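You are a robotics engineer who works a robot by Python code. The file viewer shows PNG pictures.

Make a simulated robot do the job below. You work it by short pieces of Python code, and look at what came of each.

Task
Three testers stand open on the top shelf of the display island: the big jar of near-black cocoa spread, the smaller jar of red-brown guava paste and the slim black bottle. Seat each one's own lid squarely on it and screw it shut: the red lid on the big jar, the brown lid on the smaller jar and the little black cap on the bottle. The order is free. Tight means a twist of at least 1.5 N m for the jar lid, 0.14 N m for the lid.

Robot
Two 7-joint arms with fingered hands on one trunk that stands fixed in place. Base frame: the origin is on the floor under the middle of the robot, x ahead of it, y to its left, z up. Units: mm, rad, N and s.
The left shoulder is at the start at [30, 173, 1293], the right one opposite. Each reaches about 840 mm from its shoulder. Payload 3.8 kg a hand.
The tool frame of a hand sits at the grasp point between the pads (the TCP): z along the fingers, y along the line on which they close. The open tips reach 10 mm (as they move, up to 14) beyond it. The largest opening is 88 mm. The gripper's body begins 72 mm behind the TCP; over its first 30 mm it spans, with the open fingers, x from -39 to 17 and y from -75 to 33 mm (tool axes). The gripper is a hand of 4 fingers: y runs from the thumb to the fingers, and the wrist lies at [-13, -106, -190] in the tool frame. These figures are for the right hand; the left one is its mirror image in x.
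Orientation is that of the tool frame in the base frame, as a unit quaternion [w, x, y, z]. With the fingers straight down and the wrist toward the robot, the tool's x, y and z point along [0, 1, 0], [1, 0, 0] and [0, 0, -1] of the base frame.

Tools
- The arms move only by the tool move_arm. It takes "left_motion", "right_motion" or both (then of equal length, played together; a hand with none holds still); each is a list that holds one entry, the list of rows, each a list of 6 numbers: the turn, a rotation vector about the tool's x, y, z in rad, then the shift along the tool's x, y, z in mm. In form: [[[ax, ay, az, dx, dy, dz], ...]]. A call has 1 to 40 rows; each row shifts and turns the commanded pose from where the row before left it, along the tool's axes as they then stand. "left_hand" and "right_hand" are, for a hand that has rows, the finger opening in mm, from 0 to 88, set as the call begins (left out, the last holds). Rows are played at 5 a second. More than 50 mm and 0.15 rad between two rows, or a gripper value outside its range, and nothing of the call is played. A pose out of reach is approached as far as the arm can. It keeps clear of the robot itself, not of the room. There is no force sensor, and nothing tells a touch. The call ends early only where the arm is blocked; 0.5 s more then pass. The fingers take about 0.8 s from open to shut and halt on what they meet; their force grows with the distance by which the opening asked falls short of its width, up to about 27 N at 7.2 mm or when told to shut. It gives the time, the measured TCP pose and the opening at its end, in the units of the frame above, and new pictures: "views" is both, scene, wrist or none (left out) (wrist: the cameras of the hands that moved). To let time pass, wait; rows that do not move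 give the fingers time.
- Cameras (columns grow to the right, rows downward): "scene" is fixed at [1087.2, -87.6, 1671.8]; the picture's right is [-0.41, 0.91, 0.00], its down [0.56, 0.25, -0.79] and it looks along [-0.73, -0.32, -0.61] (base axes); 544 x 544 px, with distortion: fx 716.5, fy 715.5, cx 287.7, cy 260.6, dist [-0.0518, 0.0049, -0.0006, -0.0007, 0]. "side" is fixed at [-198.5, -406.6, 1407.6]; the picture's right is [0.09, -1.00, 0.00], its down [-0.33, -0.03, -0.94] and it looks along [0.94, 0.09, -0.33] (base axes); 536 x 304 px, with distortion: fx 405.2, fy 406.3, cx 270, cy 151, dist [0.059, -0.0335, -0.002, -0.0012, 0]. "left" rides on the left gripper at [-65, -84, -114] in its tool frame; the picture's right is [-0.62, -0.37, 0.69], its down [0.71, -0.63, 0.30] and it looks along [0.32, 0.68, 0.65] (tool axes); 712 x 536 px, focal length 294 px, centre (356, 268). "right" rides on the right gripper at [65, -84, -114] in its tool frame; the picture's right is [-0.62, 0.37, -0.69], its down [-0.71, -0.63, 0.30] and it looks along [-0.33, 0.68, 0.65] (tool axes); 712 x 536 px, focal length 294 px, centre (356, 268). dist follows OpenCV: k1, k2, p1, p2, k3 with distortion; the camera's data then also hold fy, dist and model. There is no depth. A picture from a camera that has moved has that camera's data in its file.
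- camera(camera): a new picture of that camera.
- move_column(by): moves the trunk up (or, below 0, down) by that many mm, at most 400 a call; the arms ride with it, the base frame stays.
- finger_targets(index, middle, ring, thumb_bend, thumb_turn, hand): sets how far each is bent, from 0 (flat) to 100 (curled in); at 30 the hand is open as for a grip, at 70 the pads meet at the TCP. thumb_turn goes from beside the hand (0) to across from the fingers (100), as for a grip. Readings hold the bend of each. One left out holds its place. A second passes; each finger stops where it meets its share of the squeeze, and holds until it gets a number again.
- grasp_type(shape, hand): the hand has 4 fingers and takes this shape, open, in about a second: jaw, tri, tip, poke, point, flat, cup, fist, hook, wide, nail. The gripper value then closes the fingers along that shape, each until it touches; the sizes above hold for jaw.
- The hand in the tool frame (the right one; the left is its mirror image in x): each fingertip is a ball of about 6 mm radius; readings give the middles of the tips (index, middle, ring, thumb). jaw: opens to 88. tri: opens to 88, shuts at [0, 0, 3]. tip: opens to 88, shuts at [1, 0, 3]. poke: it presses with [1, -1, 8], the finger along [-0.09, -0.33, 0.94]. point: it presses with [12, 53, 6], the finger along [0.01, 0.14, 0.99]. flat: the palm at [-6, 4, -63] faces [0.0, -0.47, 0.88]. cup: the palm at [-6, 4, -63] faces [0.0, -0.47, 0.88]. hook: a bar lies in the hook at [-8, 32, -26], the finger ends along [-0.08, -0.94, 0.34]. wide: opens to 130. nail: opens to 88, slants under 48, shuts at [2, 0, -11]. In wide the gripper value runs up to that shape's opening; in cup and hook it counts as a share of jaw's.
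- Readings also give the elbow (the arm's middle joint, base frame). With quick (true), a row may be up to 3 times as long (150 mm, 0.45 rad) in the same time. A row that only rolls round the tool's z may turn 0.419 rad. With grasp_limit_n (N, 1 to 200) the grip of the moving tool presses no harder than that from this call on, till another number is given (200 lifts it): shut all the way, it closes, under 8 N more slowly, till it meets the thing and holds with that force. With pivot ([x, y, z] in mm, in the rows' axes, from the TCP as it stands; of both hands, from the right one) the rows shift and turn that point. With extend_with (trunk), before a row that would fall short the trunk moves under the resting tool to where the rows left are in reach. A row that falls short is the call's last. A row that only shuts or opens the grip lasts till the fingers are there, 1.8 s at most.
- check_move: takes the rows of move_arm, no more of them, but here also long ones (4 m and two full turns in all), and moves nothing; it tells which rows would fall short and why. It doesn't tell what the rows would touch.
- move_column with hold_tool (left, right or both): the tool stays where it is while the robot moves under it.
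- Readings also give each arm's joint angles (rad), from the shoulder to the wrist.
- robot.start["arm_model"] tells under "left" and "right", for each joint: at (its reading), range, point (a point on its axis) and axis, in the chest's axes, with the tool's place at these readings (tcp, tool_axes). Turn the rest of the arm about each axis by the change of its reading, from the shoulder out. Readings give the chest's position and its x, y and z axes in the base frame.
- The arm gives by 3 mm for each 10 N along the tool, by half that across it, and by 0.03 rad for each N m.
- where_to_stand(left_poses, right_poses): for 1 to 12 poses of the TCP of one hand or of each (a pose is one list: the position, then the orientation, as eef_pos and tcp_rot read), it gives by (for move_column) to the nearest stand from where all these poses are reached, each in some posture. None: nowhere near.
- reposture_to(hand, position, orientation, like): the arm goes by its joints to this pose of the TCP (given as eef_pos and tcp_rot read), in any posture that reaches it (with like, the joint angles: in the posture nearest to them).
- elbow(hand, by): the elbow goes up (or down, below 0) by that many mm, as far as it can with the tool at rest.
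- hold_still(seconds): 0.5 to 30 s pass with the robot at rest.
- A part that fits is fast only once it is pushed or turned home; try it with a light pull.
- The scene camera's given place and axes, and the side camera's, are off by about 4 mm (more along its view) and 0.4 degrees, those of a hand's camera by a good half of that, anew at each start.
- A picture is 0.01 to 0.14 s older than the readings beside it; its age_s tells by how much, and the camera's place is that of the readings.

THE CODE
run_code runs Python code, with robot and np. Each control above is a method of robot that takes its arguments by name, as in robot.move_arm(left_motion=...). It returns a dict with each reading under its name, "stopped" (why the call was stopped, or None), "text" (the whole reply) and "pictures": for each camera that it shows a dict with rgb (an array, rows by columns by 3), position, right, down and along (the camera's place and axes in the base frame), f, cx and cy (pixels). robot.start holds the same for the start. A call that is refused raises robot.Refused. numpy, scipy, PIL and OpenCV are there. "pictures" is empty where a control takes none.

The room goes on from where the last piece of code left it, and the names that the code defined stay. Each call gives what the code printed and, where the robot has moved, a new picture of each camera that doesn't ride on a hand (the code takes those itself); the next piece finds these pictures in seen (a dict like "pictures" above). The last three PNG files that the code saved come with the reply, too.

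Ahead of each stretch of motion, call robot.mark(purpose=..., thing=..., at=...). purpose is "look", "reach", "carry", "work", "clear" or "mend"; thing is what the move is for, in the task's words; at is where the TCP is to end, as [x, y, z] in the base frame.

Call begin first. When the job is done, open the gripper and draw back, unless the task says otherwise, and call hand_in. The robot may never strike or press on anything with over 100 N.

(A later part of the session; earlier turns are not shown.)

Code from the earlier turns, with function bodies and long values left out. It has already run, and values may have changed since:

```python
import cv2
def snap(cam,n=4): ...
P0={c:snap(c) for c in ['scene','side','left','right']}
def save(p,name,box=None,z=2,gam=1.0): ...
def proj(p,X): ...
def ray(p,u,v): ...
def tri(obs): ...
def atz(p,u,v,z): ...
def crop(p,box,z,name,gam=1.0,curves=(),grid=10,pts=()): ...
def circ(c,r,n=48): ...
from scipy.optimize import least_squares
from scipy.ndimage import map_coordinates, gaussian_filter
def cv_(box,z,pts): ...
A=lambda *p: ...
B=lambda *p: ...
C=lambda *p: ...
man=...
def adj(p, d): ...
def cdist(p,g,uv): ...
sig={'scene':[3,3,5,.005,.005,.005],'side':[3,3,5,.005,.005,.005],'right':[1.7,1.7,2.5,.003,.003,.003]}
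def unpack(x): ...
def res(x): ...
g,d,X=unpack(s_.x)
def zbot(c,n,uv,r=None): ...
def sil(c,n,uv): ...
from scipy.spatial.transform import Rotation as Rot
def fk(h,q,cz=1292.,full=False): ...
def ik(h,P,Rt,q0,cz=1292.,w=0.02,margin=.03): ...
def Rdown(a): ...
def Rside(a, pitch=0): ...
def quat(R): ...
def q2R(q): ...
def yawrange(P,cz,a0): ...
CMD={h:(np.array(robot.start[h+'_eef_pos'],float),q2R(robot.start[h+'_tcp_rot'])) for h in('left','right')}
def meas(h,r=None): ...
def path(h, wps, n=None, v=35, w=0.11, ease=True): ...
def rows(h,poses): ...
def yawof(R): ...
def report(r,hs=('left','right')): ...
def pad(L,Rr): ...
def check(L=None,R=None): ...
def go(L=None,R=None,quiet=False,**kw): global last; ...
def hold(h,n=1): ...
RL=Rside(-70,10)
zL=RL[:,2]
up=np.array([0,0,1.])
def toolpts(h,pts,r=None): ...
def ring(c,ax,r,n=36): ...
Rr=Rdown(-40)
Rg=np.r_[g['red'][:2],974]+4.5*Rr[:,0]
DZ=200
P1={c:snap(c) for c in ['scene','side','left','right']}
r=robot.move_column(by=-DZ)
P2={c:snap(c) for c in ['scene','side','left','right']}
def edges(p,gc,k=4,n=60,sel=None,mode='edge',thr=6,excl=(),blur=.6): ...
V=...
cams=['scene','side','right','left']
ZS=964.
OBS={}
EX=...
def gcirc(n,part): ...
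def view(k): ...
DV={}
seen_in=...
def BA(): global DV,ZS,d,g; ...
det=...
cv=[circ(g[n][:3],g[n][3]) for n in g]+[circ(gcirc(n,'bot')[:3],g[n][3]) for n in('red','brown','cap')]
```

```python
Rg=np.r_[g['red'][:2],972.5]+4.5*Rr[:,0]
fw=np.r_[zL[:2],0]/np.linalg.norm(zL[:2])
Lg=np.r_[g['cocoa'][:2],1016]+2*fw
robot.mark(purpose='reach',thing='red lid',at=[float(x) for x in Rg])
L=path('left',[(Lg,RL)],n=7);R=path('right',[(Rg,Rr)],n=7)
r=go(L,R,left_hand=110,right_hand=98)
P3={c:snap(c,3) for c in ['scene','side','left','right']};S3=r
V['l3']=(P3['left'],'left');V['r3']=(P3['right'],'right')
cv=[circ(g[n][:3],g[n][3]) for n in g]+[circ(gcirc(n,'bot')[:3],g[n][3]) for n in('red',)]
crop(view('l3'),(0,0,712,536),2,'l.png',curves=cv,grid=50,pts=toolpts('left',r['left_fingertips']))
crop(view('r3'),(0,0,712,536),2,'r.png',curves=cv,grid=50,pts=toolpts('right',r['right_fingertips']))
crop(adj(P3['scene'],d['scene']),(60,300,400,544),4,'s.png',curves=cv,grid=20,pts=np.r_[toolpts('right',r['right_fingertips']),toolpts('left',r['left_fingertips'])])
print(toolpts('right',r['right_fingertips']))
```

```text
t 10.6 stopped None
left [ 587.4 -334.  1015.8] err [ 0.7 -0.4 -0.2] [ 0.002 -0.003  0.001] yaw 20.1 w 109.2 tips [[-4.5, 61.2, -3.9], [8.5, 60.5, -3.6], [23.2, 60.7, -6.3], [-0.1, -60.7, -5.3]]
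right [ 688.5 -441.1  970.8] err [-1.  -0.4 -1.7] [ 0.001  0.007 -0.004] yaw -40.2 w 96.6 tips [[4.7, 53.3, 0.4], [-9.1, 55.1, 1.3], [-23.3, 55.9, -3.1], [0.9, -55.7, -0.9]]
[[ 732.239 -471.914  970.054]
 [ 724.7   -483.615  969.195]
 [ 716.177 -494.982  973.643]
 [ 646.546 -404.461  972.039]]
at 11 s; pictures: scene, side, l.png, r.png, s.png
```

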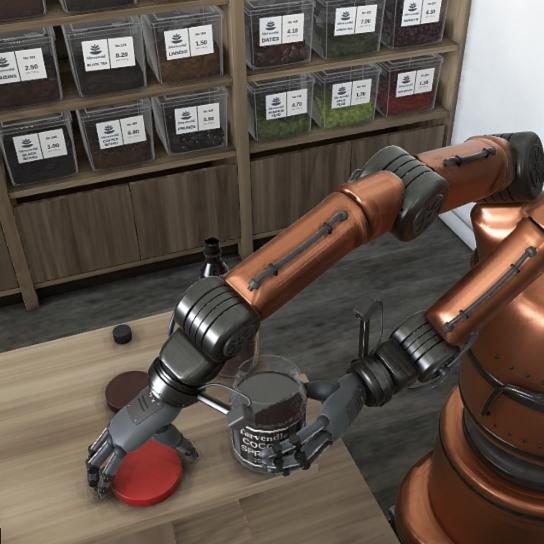

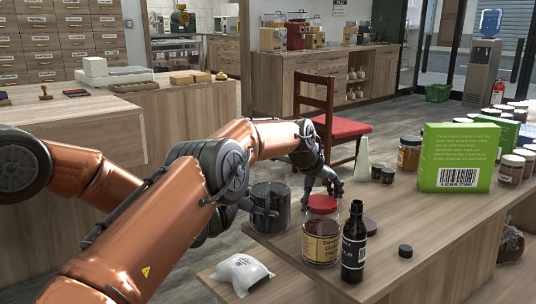

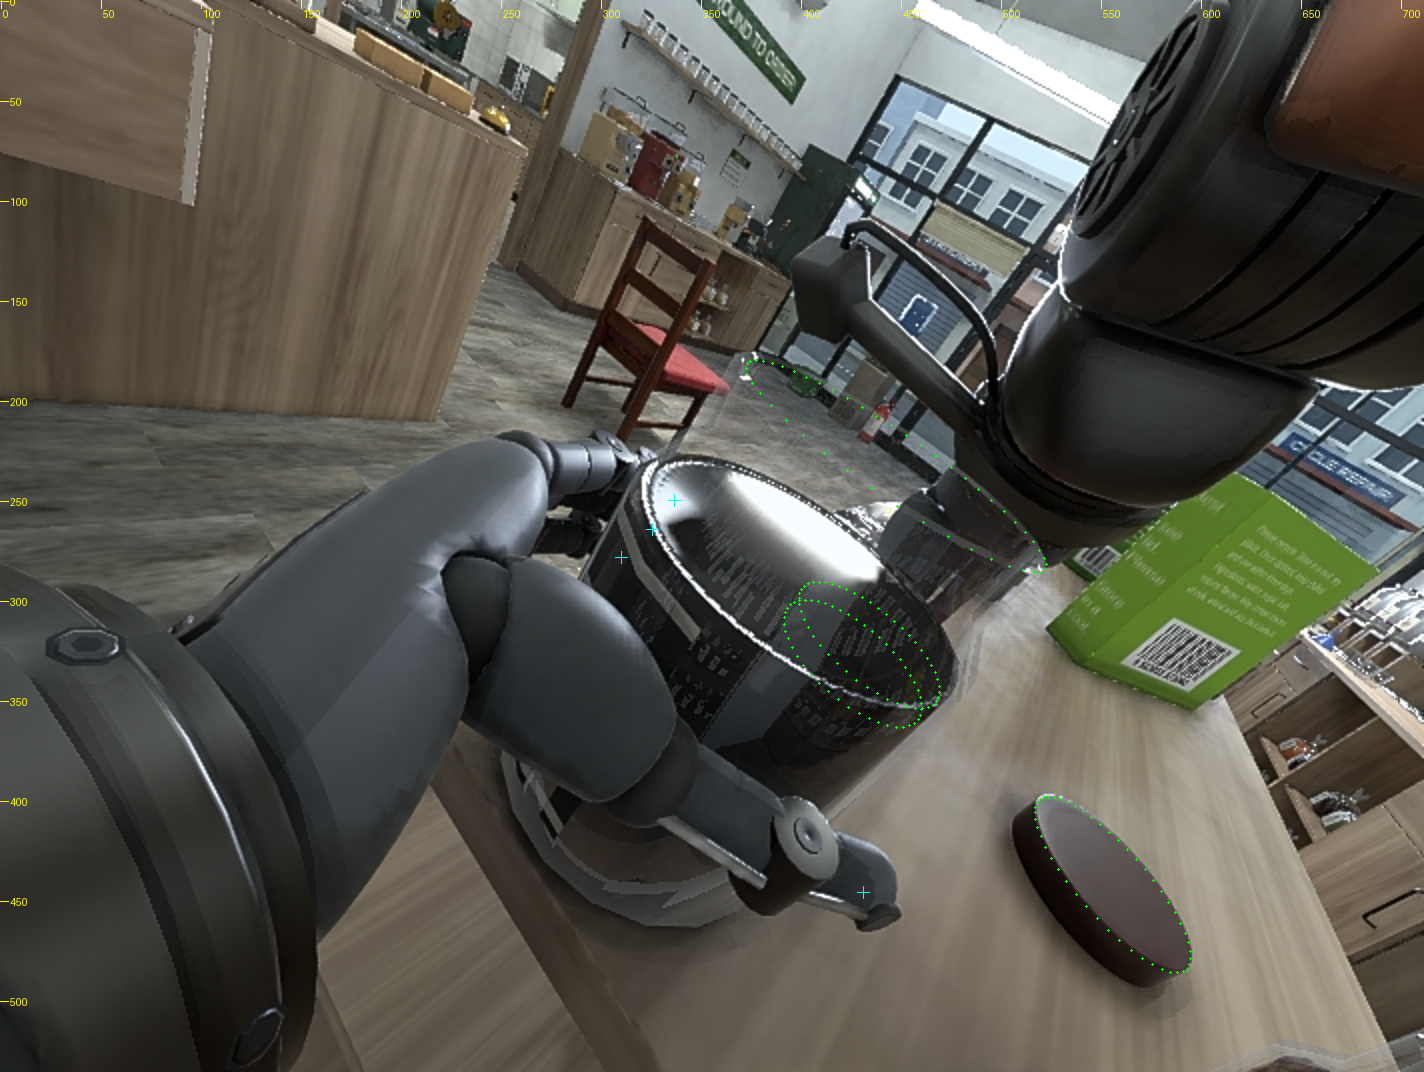

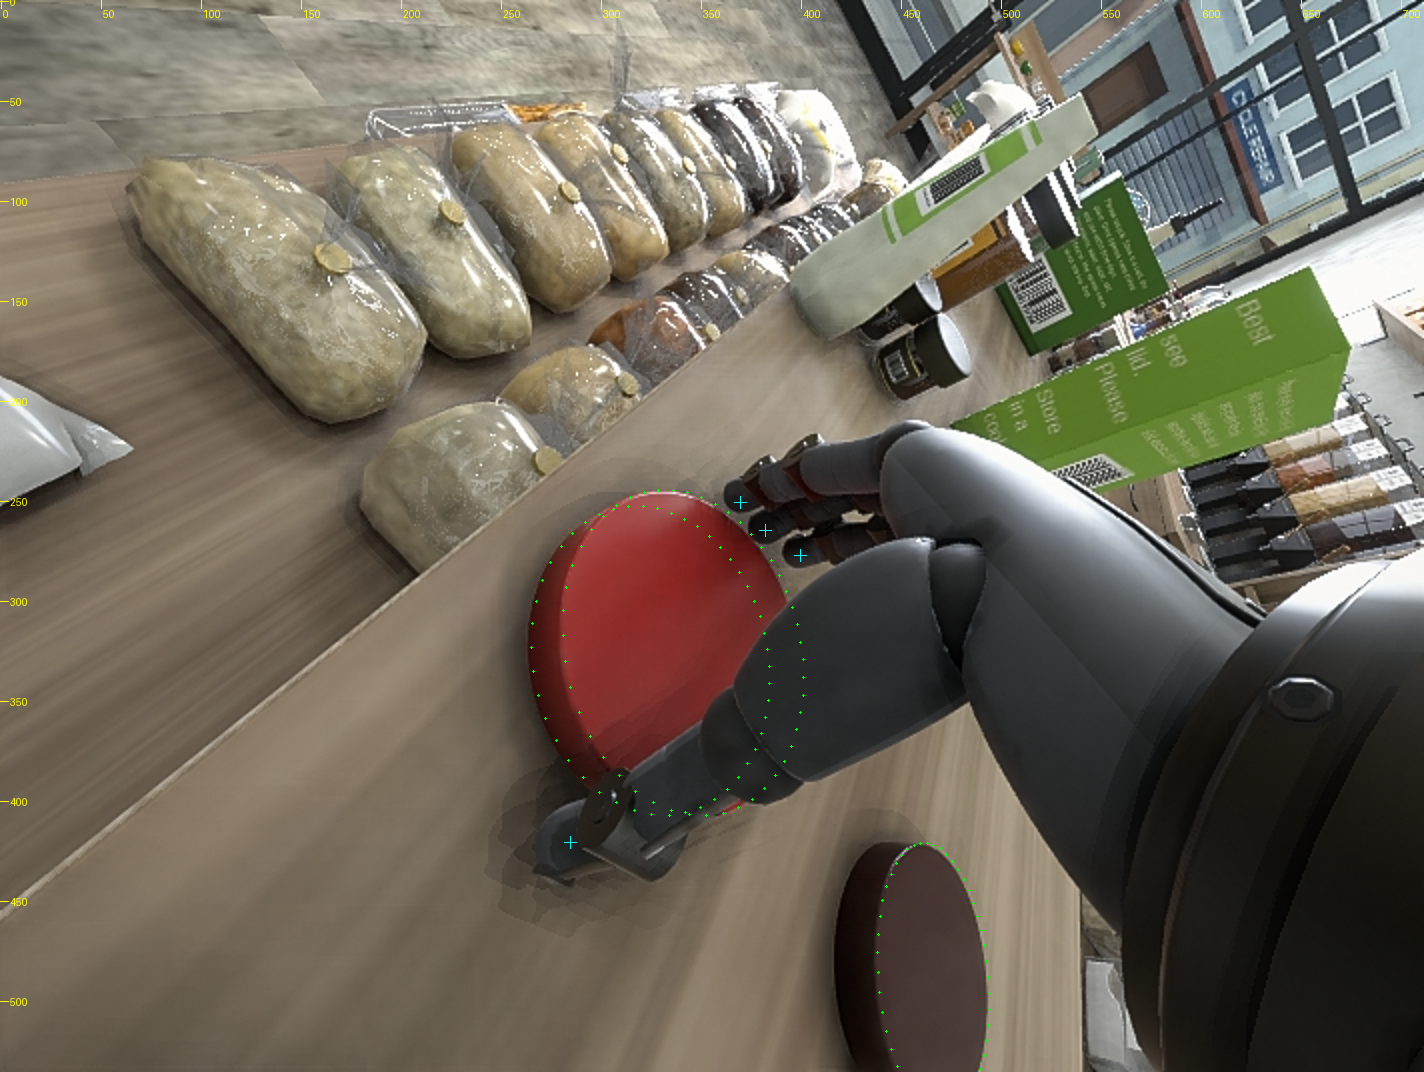

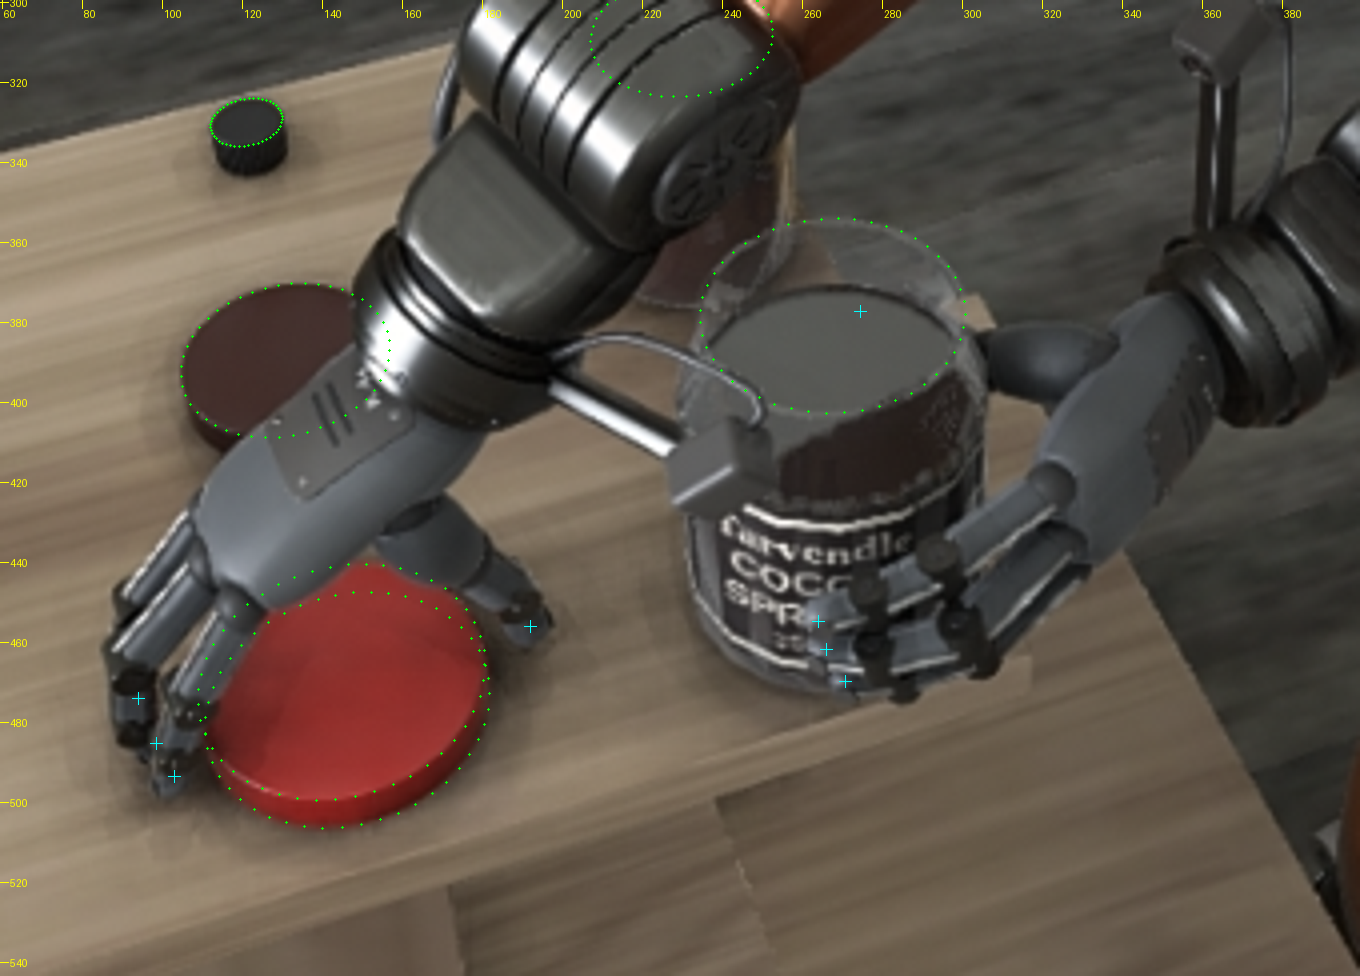

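```python
robot.mark(purpose='reach',thing='red lid',at=[float(x) for x in Rg+1.5*up])
R=[(Rg+1.5*up,Rr)]*6
r=go(hold('left',6),R,left_hand=0,right_hand=0)
P4={c:snap(c,3) for c in ['scene','left','right']};S4=r
V['l4']=(P4['left'],'left');V['r4']=(P4['right'],'right')
crop(view('l4'),(230,140,620,500),3,'l.png',curves=cv,grid=50,pts=toolpts('left',r['left_fingertips']))
crop(view('r4'),(230,200,500,470),4,'r.png',curves=cv,grid=50,pts=toolpts('right',r['right_fingertips']))
crop(adj(P4['scene'],d['scene']),(60,300,400,544),4,'s.png',curves=cv,grid=20,pts=np.r_[toolpts('right',r['right_fingertips']),toolpts('left',r['left_fingertips'])])
for h,n in(('right','red'),('left','cocoa')):
    T=toolpts(h,r[h+'_fingertips']);print(T,np.linalg.norm(T[:,:2]-g[n][:2],axis=1),r[h+'_bend'])
```

```text
t 12.2 stopped None
left [ 587.1 -332.7 1016.3] err [0.4 0.9 0.3] [-0.001 -0.004 -0.   ] yaw 20.0 w 85.2 tips [[-4.9, 48.0, 2.7], [8.8, 45.9, 4.3], [22.4, 44.6, 0.9], [0.1, -51.1, 1.0]]
right [ 688.9 -443.2  974.4] err [-0.6 -2.5  0.4] [ 0.002  0.01  -0.004] yaw -40.2 w 78.0 tips [[6.5, 45.0, 3.8], [-10.1, 46.0, 2.4], [-24.2, 41.7, 0.2], [0.3, -43.8, 2.7]]
[[ 727.426 -467.274  970.173]
 [ 717.489 -480.601  971.643]
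 [ 705.126 -488.599  973.947]
 [ 655.616 -414.694  972.085]] [46.96  47.814 48.182 42.715] [35.0, 34.0, 38.0, 35.0, 97.0]
[[ 633.39  -319.591 1020.852]
 [ 631.203 -319.566 1007.073]
 [ 628.087 -314.655  994.251]
 [ 539.409 -351.073 1015.831]] [48.937 46.828 45.437 50.429] [32.0, 34.0, 35.0, 30.0, 97.0]
at 12 s; pictures: scene, side, l.png, r.png, s.png
```

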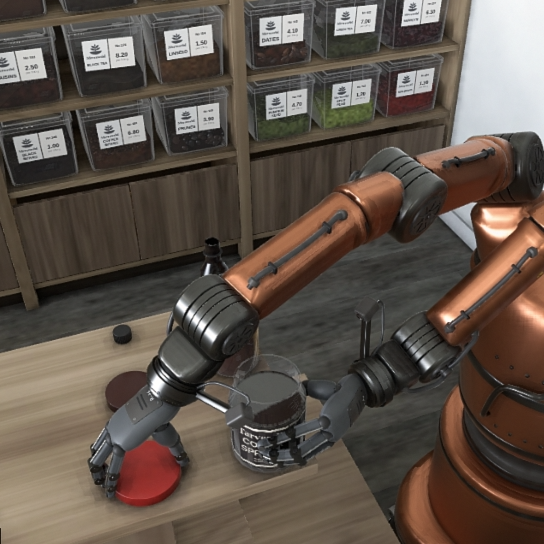

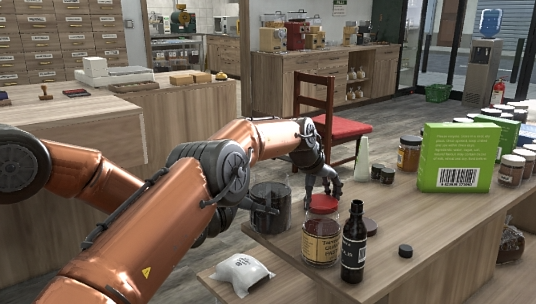

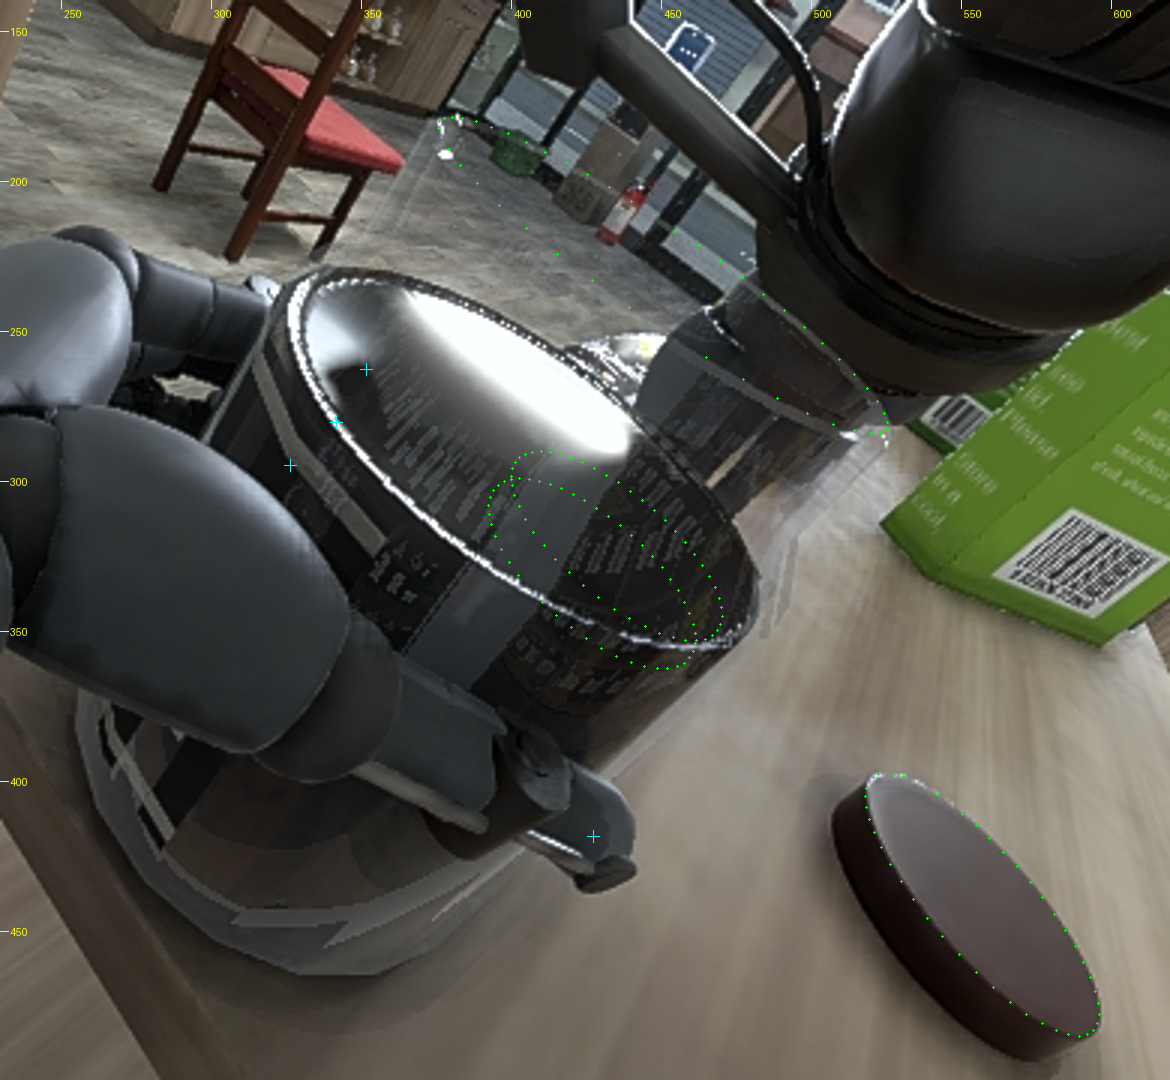

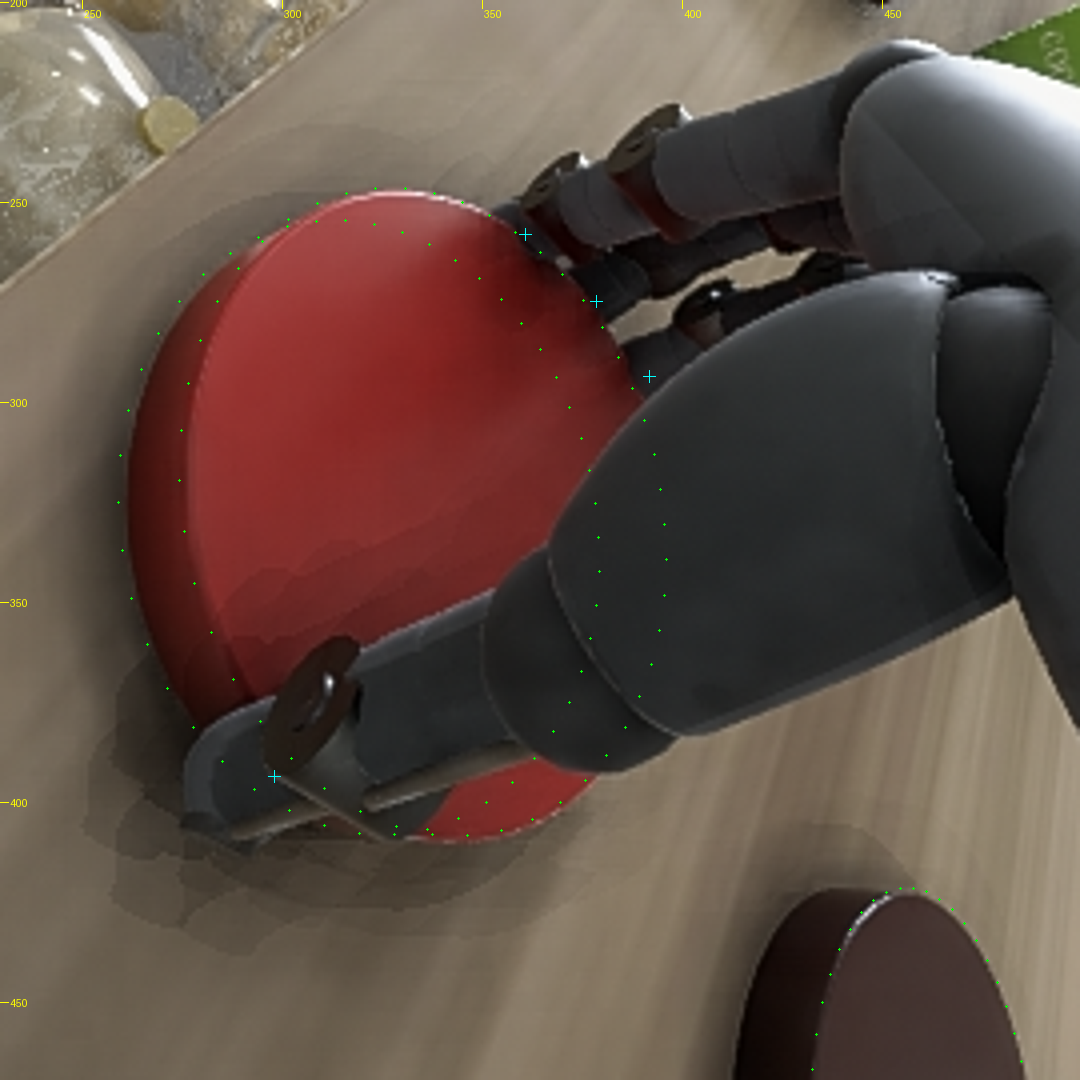

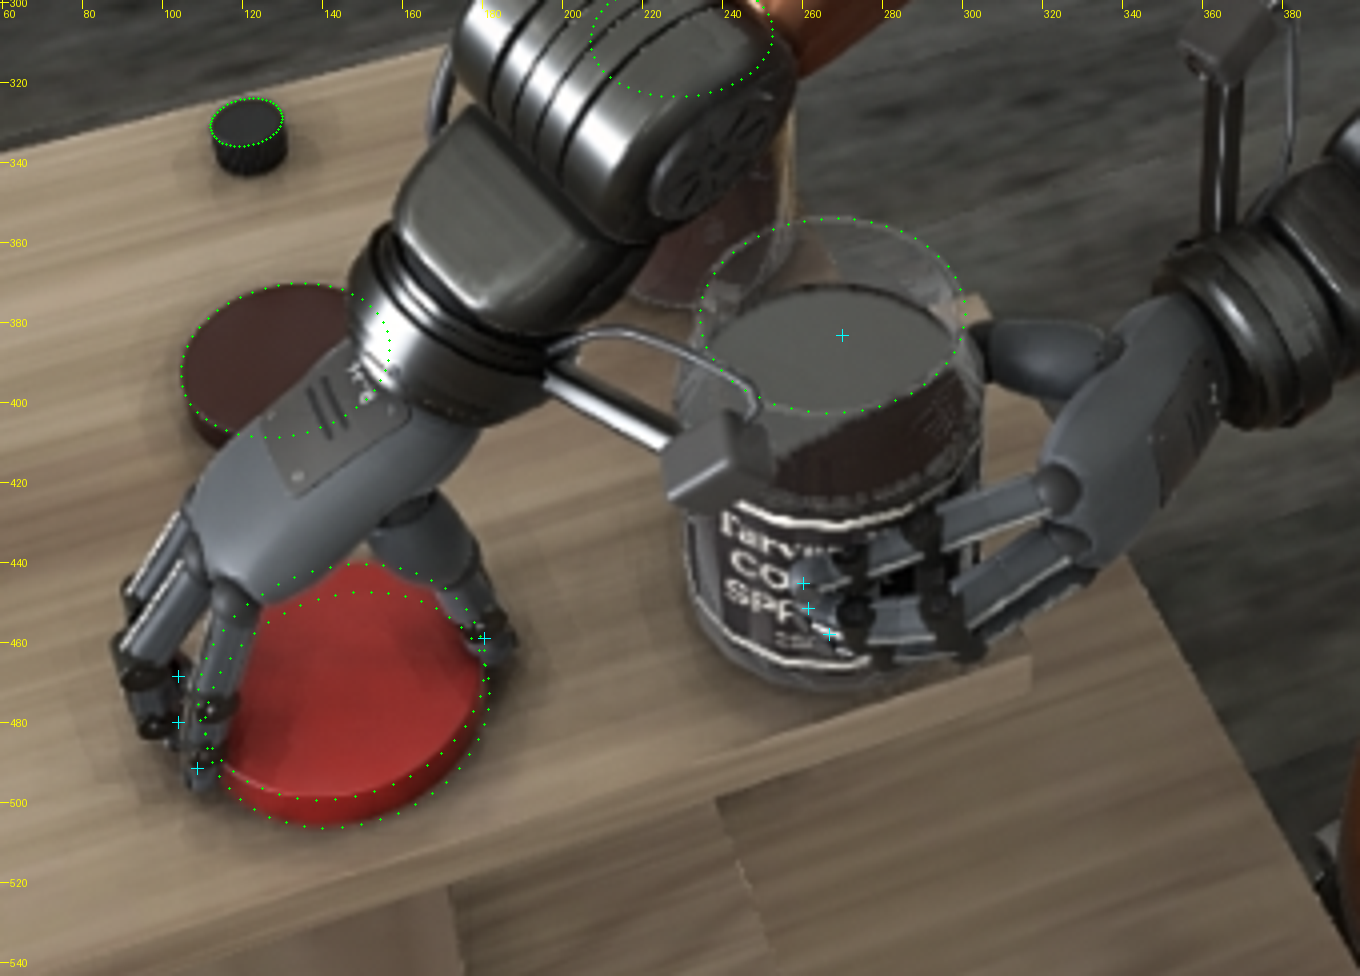

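```python
def over(n,yaw,z,off=(-4.5,0)):
    R=Rdown(yaw);return (np.r_[g[n][:2],z]-R@np.array([off[0],off[1],0]),R)
for y0,y1 in((60,-115),(50,-105)):
    wp=[(np.r_[Rg[:2],1070],Rr),(np.r_[Rg[:2]+[-22,24],1108],Rdown(-20)),over('cocoa',y0,1104),over('cocoa',y0,1080)]
    R=path('right',wp,v=60,w=.2,ease=False)+[over('cocoa',y,1078) for y in np.linspace(y0,y1,14)]
    print(len(R));check(R=R)
```

```text
25
right hand would fall short: row 2 (row 2: the arm is stretched; short by 20.0 mm and 0.035 rad; another posture of the arm reaches the last pose; with extend_with the robot looks for a place from which the rows are in reach)
right fingertips at the last pose, as now bent (base frame): [[577.0, -377.0, 1074.0], [562.0, -371.0, 1075.0], [551.0, -362.0, 1078.0], [610.0, -295.0, 1075.0]]
24
right hand would fall short: row 2 (row 2: the arm is stretched; short by 20.0 mm and 0.035 rad; another posture of the arm reaches the last pose; with extend_with the robot looks for a place from which the rows are in reach)
right fingertips at the last pose, as now bent (base frame): [[585.0, -378.0, 1074.0], [569.0, -374.0, 1075.0], [556.0, -368.0, 1078.0], [603.0, -291.0, 1075.0]]
at 12 s; pictures: scene, side
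```

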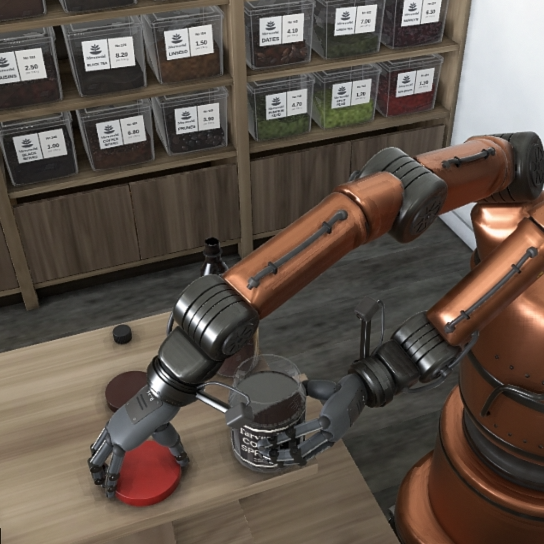

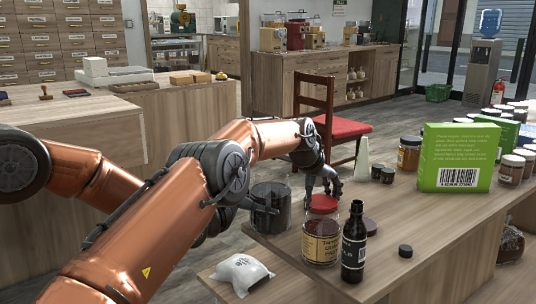

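```python
def carry_red(y0): return [(np.r_[Rg[:2]+[-2,0],1005],Rr),(np.r_[Rg[:2]+[-35,2],1075],Rdown(-30)),(np.r_[Rg[:2]+[-62,35],1110],Rdown(-8)),over('cocoa',y0,1104)]
for y0,y1 in((60,-115),(50,-105)):
    R=path('right',carry_red(y0)+[over('cocoa',y0,1080)],v=45,w=.2,ease=False)+[over('cocoa',y,1078) for y in np.linspace(y0,y1,14)]
    print(len(R));check(R=R)
```

```text
25
every row is in reach
right fingertips at the last pose, as now bent (base frame): [[577.0, -377.0, 1074.0], [562.0, -371.0, 1075.0], [551.0, -362.0, 1078.0], [610.0, -295.0, 1075.0]]
24
every row is in reach
right fingertips at the last pose, as now bent (base frame): [[585.0, -378.0, 1074.0], [569.0, -374.0, 1075.0], [556.0, -368.0, 1078.0], [603.0, -291.0, 1075.0]]
at 12 s; pictures: scene, side
```

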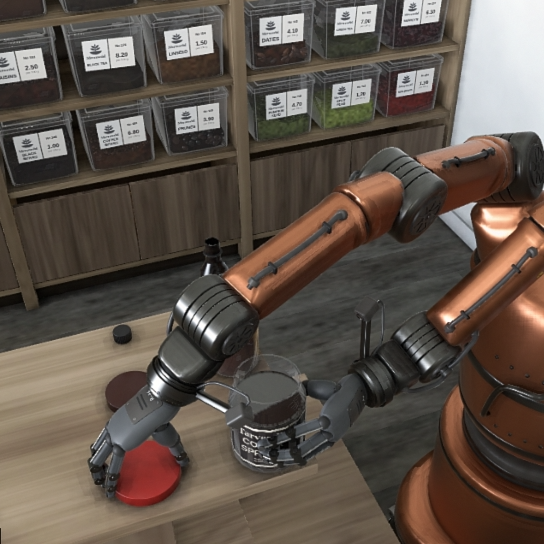

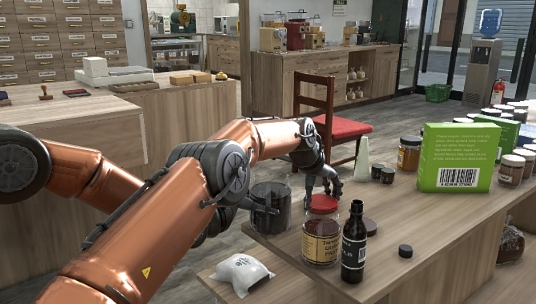

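```python
robot.mark(purpose='carry',thing='red lid',at=[float(x) for x in over('cocoa',55,1082)[0]])
r=go(R=path('right',[(np.r_[Rg[:2]+[-2,0],1005],Rr)],n=4))
p=snap('right',2);crop(adj(p,d['right']),(230,200,500,470),4,'r.png',grid=50,pts=toolpts('right',r['right_fingertips']))
```

```text
t 13.5 stopped None
right [ 687.9 -442.7 1004. ] err [ 0.4 -2.  -1. ] [ 0.001  0.007 -0.004] yaw -40.2 w 78.0 tips [[6.5, 45.0, 3.8], [-10.1, 46.0, 2.4], [-24.2, 41.7, 0.2], [0.2, -44.4, 2.9]]
at 13 s; pictures: scene, side, r.png
```

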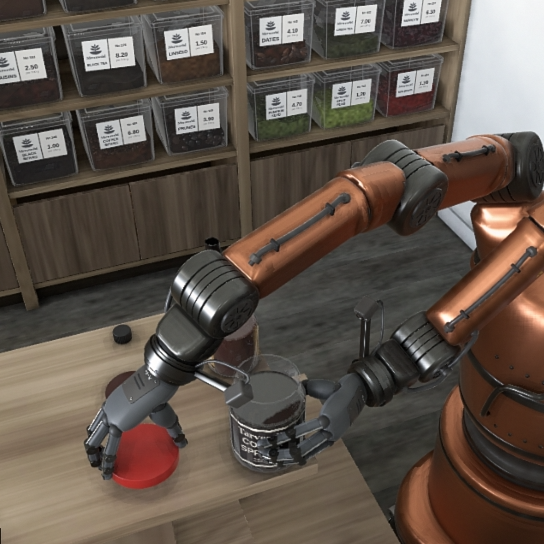

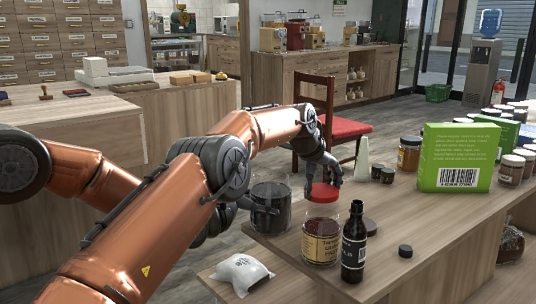

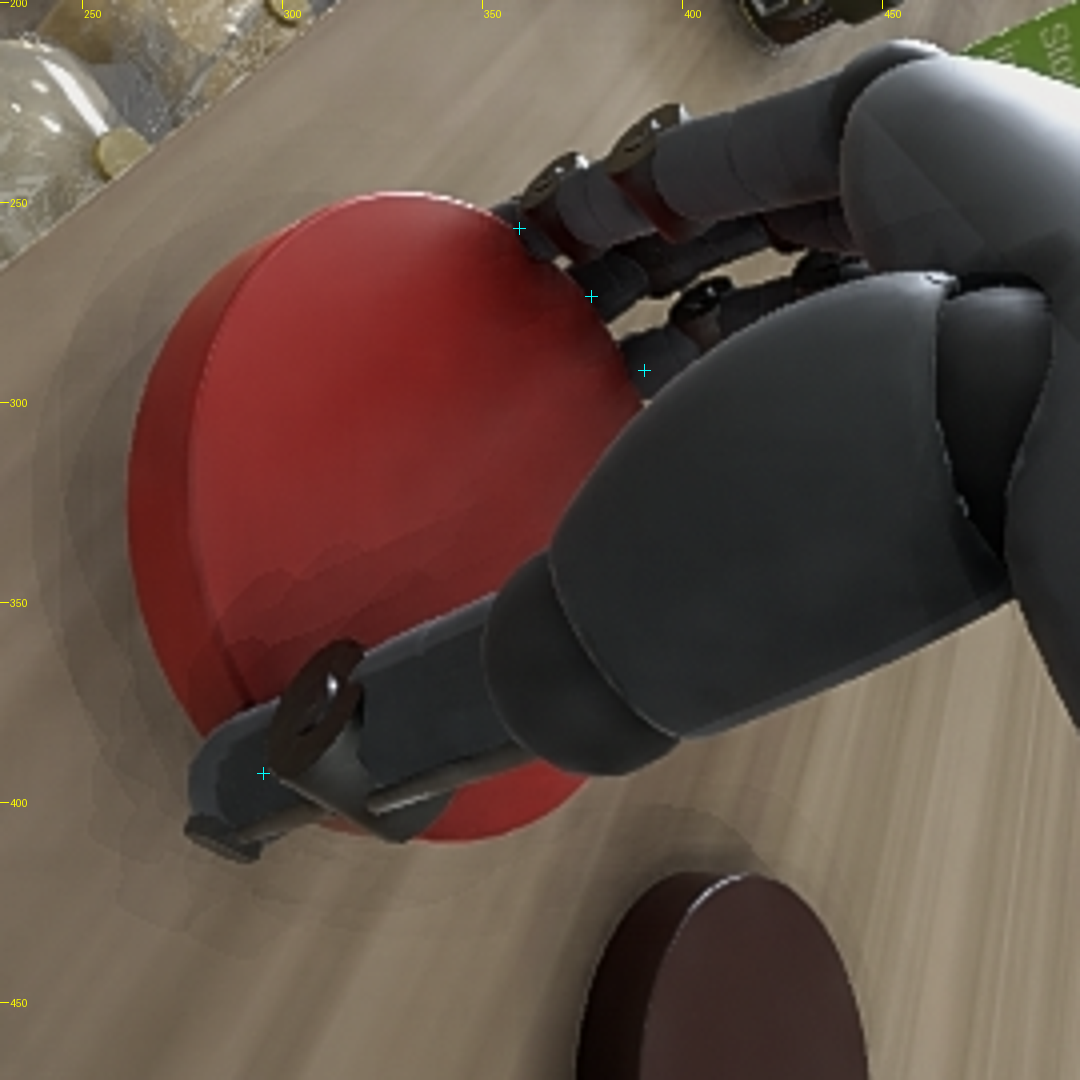

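```python
MOUNT={}
for h in('left','right'):
    p=robot.start['pictures'][h];P,R=meas(h,robot.start);Rc=np.c_[p['right'],p['down'],p['along']]
    MOUNT[h]=(R.T@(p['position']-P),R.T@Rc)
def tcp(h,p):
    Rc=np.c_[p['right'],p['down'],p['along']];R=Rot.from_matrix(Rc@MOUNT[h][1].T).as_matrix();return p['position']-R@MOUNT[h][0],R
print(MOUNT['right'][0],tcp('right',P4['right'])[0],tcp('right',P3['right'])[0],tcp('left',P4['left'])[0])
R=path('right',carry_red(55)[1:],v=32,w=.12);print(len(R))
r=go(R=R)
P5={c:snap(c,3) for c in ['scene','side','left','right']};S5=r
print(tcp('right',P5['right']))
V['l5']=(P5['left'],'left');V['r5']=(P5['right'],'right')
Pt,Rt=tcp('right',P5['right']);lidc=Pt+Rt@np.array([-5.5,0,-.5])
cv=[circ(g['cocoa'][:3],g['cocoa'][3]),circ(lidc,41.4),circ(lidc-13.5*up,41.4)]
crop(view('l5'),(300,80,620,400),4,'l.png',curves=cv,grid=20)
crop(view('r5'),(200,200,480,480),4,'r.png',curves=cv,grid=20)
crop(adj(P5['scene'],d['scene']),(190,290,350,480),6,'s.png',curves=cv,grid=20)
```

```text
[  64.4    -82.177 -114.133] [ 688.322 -441.172  973.516] [ 688.012 -439.867  970.382] [ 585.763 -330.899 1016.689]
17
t 17.4 stopped None
right [ 582.3 -331.4 1104.5] err [ 0.  -2.2  0.5] [ 0.003  0.003 -0.005] yaw 54.7 w 78.1 tips [[4.7, 42.8, 4.2], [-10.1, 46.0, 2.4], [-24.2, 41.7, 0.2], [-1.1, -44.6, 3.5]]
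(array([ 582.773, -331.326, 1104.516]), array([[-0.817,  0.577,  0.001],
       [ 0.577,  0.817,  0.004],
       [ 0.001,  0.004, -1.   ]]))
at 17 s; pictures: scene, side, l.png, r.png, s.png
```

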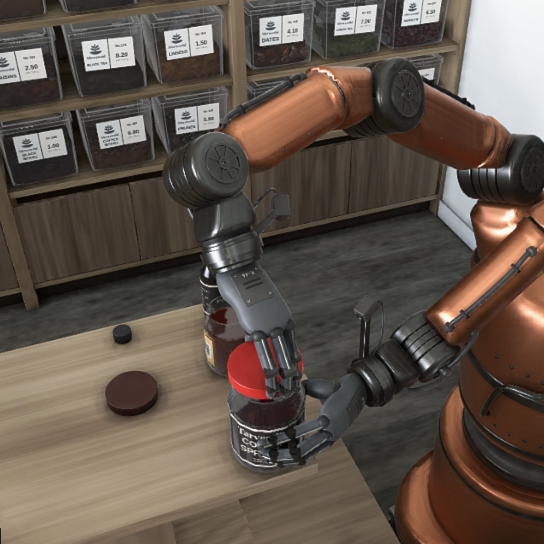

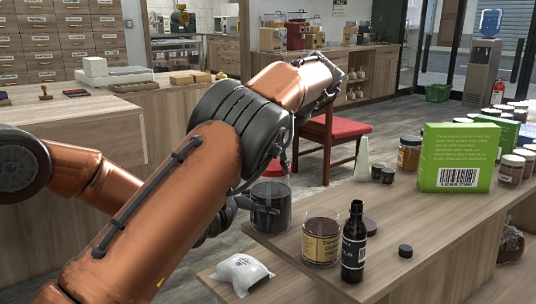

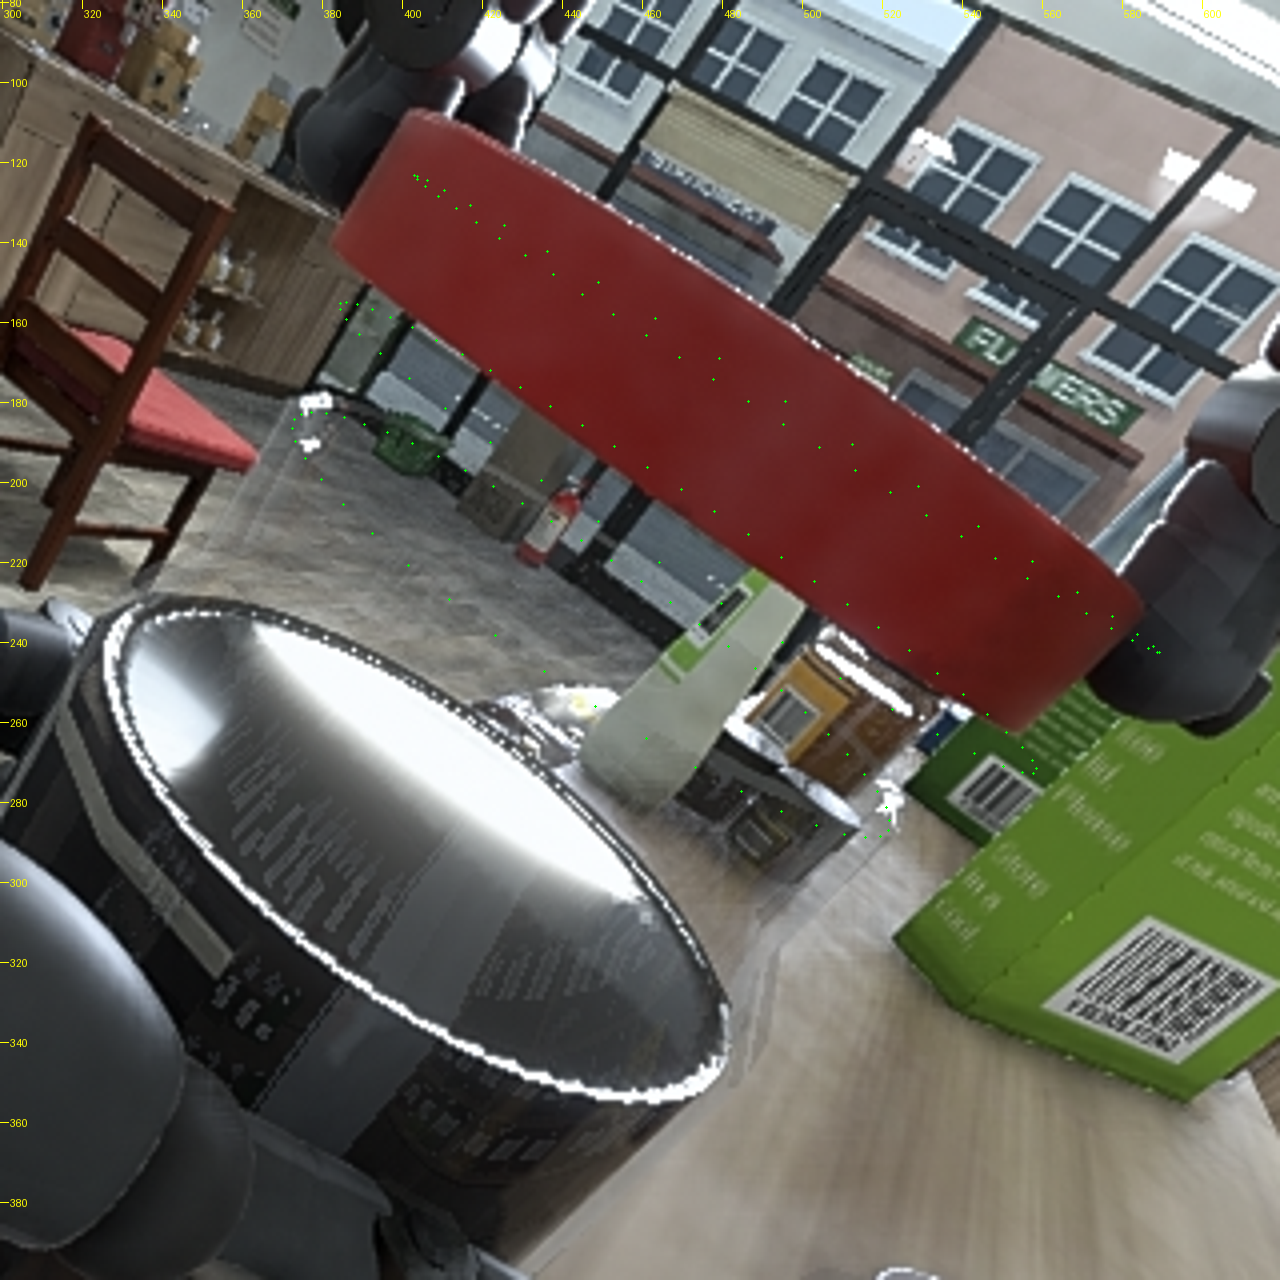

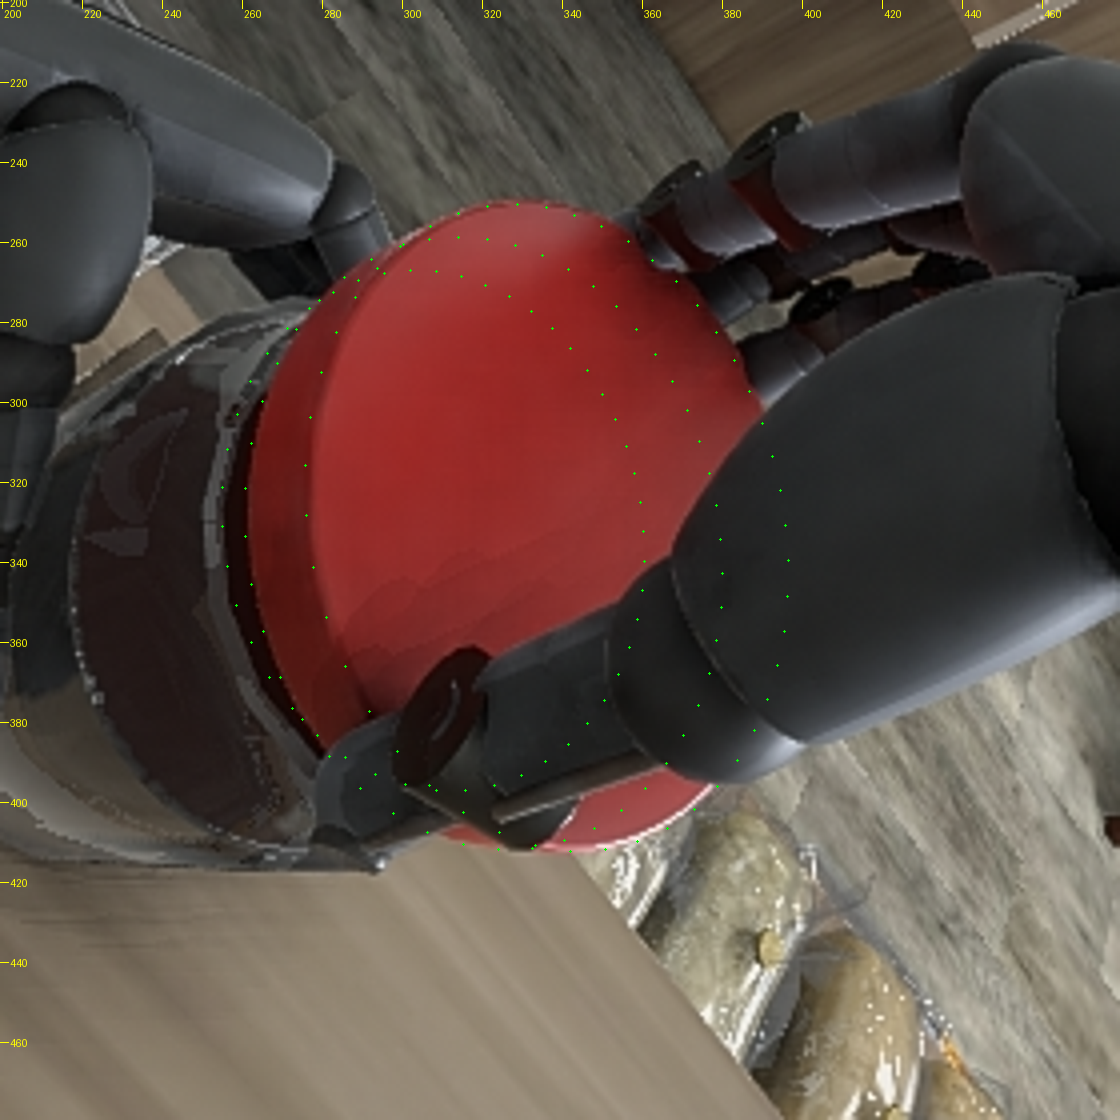

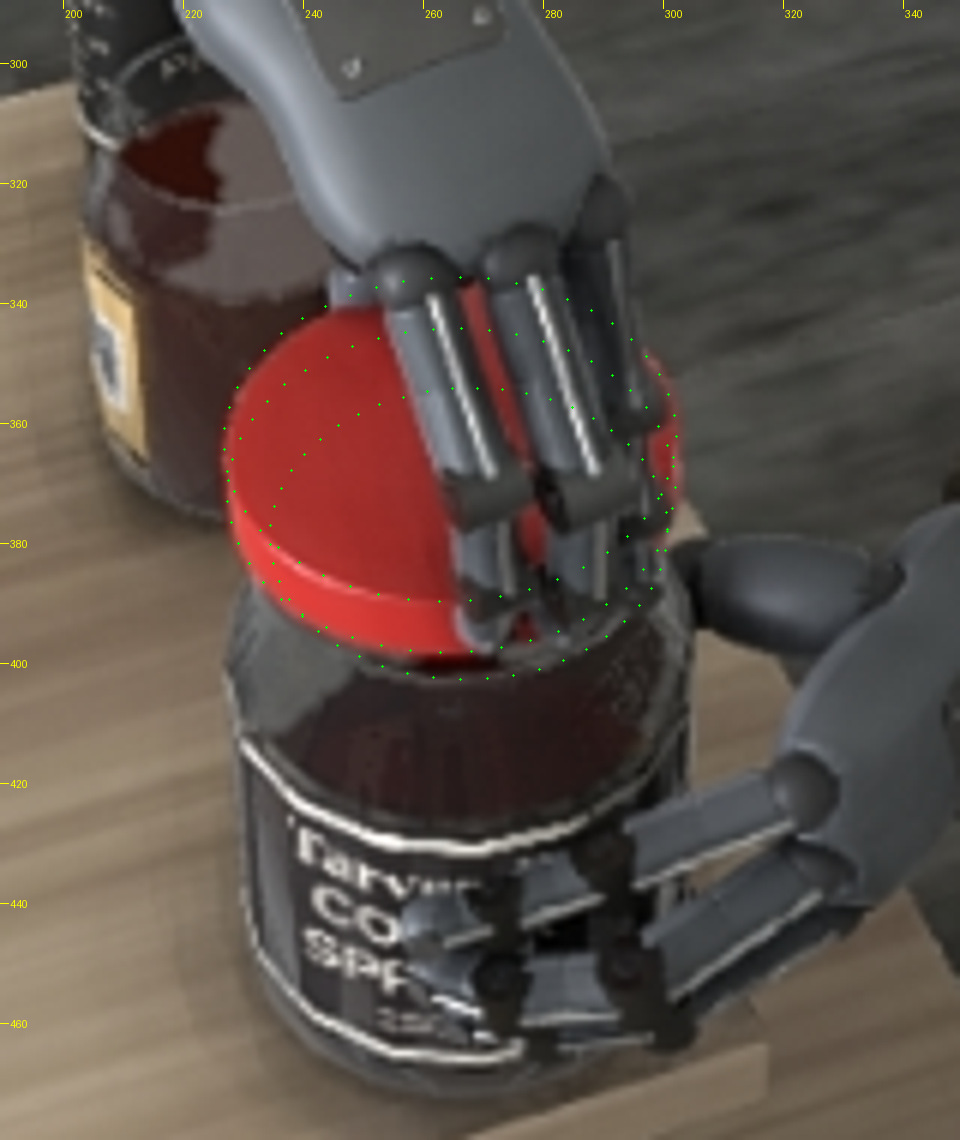

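```python
def circ3(c,tilt,r,dz=0,n=120):
    Rm=Rot.from_rotvec([tilt[0],tilt[1],0]).as_matrix();t=np.linspace(0,2*np.pi,n,endpoint=False)
    return np.array(c)+np.c_[r*np.cos(t),r*np.sin(t),np.full(n,dz)]@Rm.T
def cd3(p,Cc,uv):
    a=proj(p,Cc);b=np.roll(a,-1,0);t=b-a;L2=(t**2).sum(1)+1e-9
    s=np.clip(((uv[:,None]-a[None])*t[None]).sum(2)/L2,0,1);e=uv[:,None]-(a[None]+s[...,None]*t[None]);dd=np.linalg.norm(e,axis=2);i=dd.argmin(1);k=np.arange(len(uv))
    return dd[k,i]*np.sign(e[k,i,0]*t[i,1]-e[k,i,1]*t[i,0])
def cdside(p,Cc,uv,c,side):
    # only the half of the circle that faces (near) or looks away from (far) the camera
    if side is None:return cd3(p,Cc,uv)
    a=proj(p,Cc);b=np.roll(a,-1,0);t=b-a;L2=(t**2).sum(1)+1e-9
    nn=Cc-Cc.mean(0);f=(nn*(p['position']-Cc)).sum(1)/np.linalg.norm(nn,axis=1)/np.linalg.norm(p['position']-Cc,axis=1)
    ok=f>-.1 if side=='near' else f<.1
    s=np.clip(((uv[:,None]-a[None])*t[None]).sum(2)/L2,0,1);e=uv[:,None]-(a[None]+s[...,None]*t[None]);dd=np.linalg.norm(e,axis=2)+1e3*(~ok)[None];i=dd.argmin(1);k=np.arange(len(uv))
    return dd[k,i]*np.sign(e[k,i,0]*t[i,1]-e[k,i,1]*t[i,0])
def fitlid(obs,c0,r,H,prior=None):
    # obs: (picture, dz, side, uv, sigma)
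    def f(x): return np.concatenate([cdside(p,circ3(x[:3],x[3:5]/100,r,dz),uv,x[:3],sd)/s for p,dz,sd,uv,s in obs]+[x[3:5]/(prior or 1e3)])
    s=least_squares(f,np.r_[c0,0,0],loss='soft_l1');cov=np.sqrt(np.diag(np.linalg.inv(s.jac.T@s.jac)))
    print('centre',s.x[:3].round(1),'tilt deg',np.degrees(s.x[3:5]/100).round(1),'sd',cov.round(2),'res',np.abs(s.fun).max().round(1),np.abs(s.fun).mean().round(2));return s.x[:3],s.x[3:5]/100
Lc=lambda *p:cv_((300,80),4,p);Rc_=lambda *p:cv_((200,200),4,p);Sc=lambda *p:cv_((190,290),6,p)
pl,pr,ps=view('l5'),view('r5'),adj(P5['scene'],d['scene'])
lo=[(pl,0,'near',Lc((420,110),(520,153),(660,230),(810,340),(975,463),(1080,545),(1141,603)),1),
    (pl,-13.5,'near',Lc((331,245),(480,365),(640,480),(820,607),(940,690),(1015,733)),1),
    (pr,0,None,Rc_((510,198),(590,212),(750,370),(700,795),(630,840),(560,853),(312,490),(330,370),(335,640),(420,237)),.7),
    (pr,-13.5,'near',Rc_((249,490),(270,375),(270,640),(310,730)),.7),
    (ps,0,None,Sc((222,455),(260,365),(330,312),(686,430),(650,355),(290,565),(400,600)),.4),
    (ps,-13.5,'near',Sc((260,598),(330,643),(420,660)),.4)]
c_l,t_l=fitlid(lo,lidc,41.4,13.5)
cvs=[circ3(c_l,t_l,41.4,0,60),circ3(c_l,t_l,41.4,-13.5,60)]
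crop(pl,(300,80,620,400),4,'l.png',curves=cvs,grid=20)
crop(pr,(200,200,480,480),4,'r.png',curves=cvs,grid=20)
crop(ps,(190,290,350,480),6,'s.png',curves=cvs,grid=20)
print(Rt.T@(c_l-Pt))
```

```text
centre [ 587.2 -334.7 1105.7] tilt deg [4.6 2.7] sd [0.18 0.17 0.22 0.7  0.61] res 9.1 1.9
[-5.555 -0.203 -1.156]
at 17 s; pictures: l.png, r.png, s.png
```

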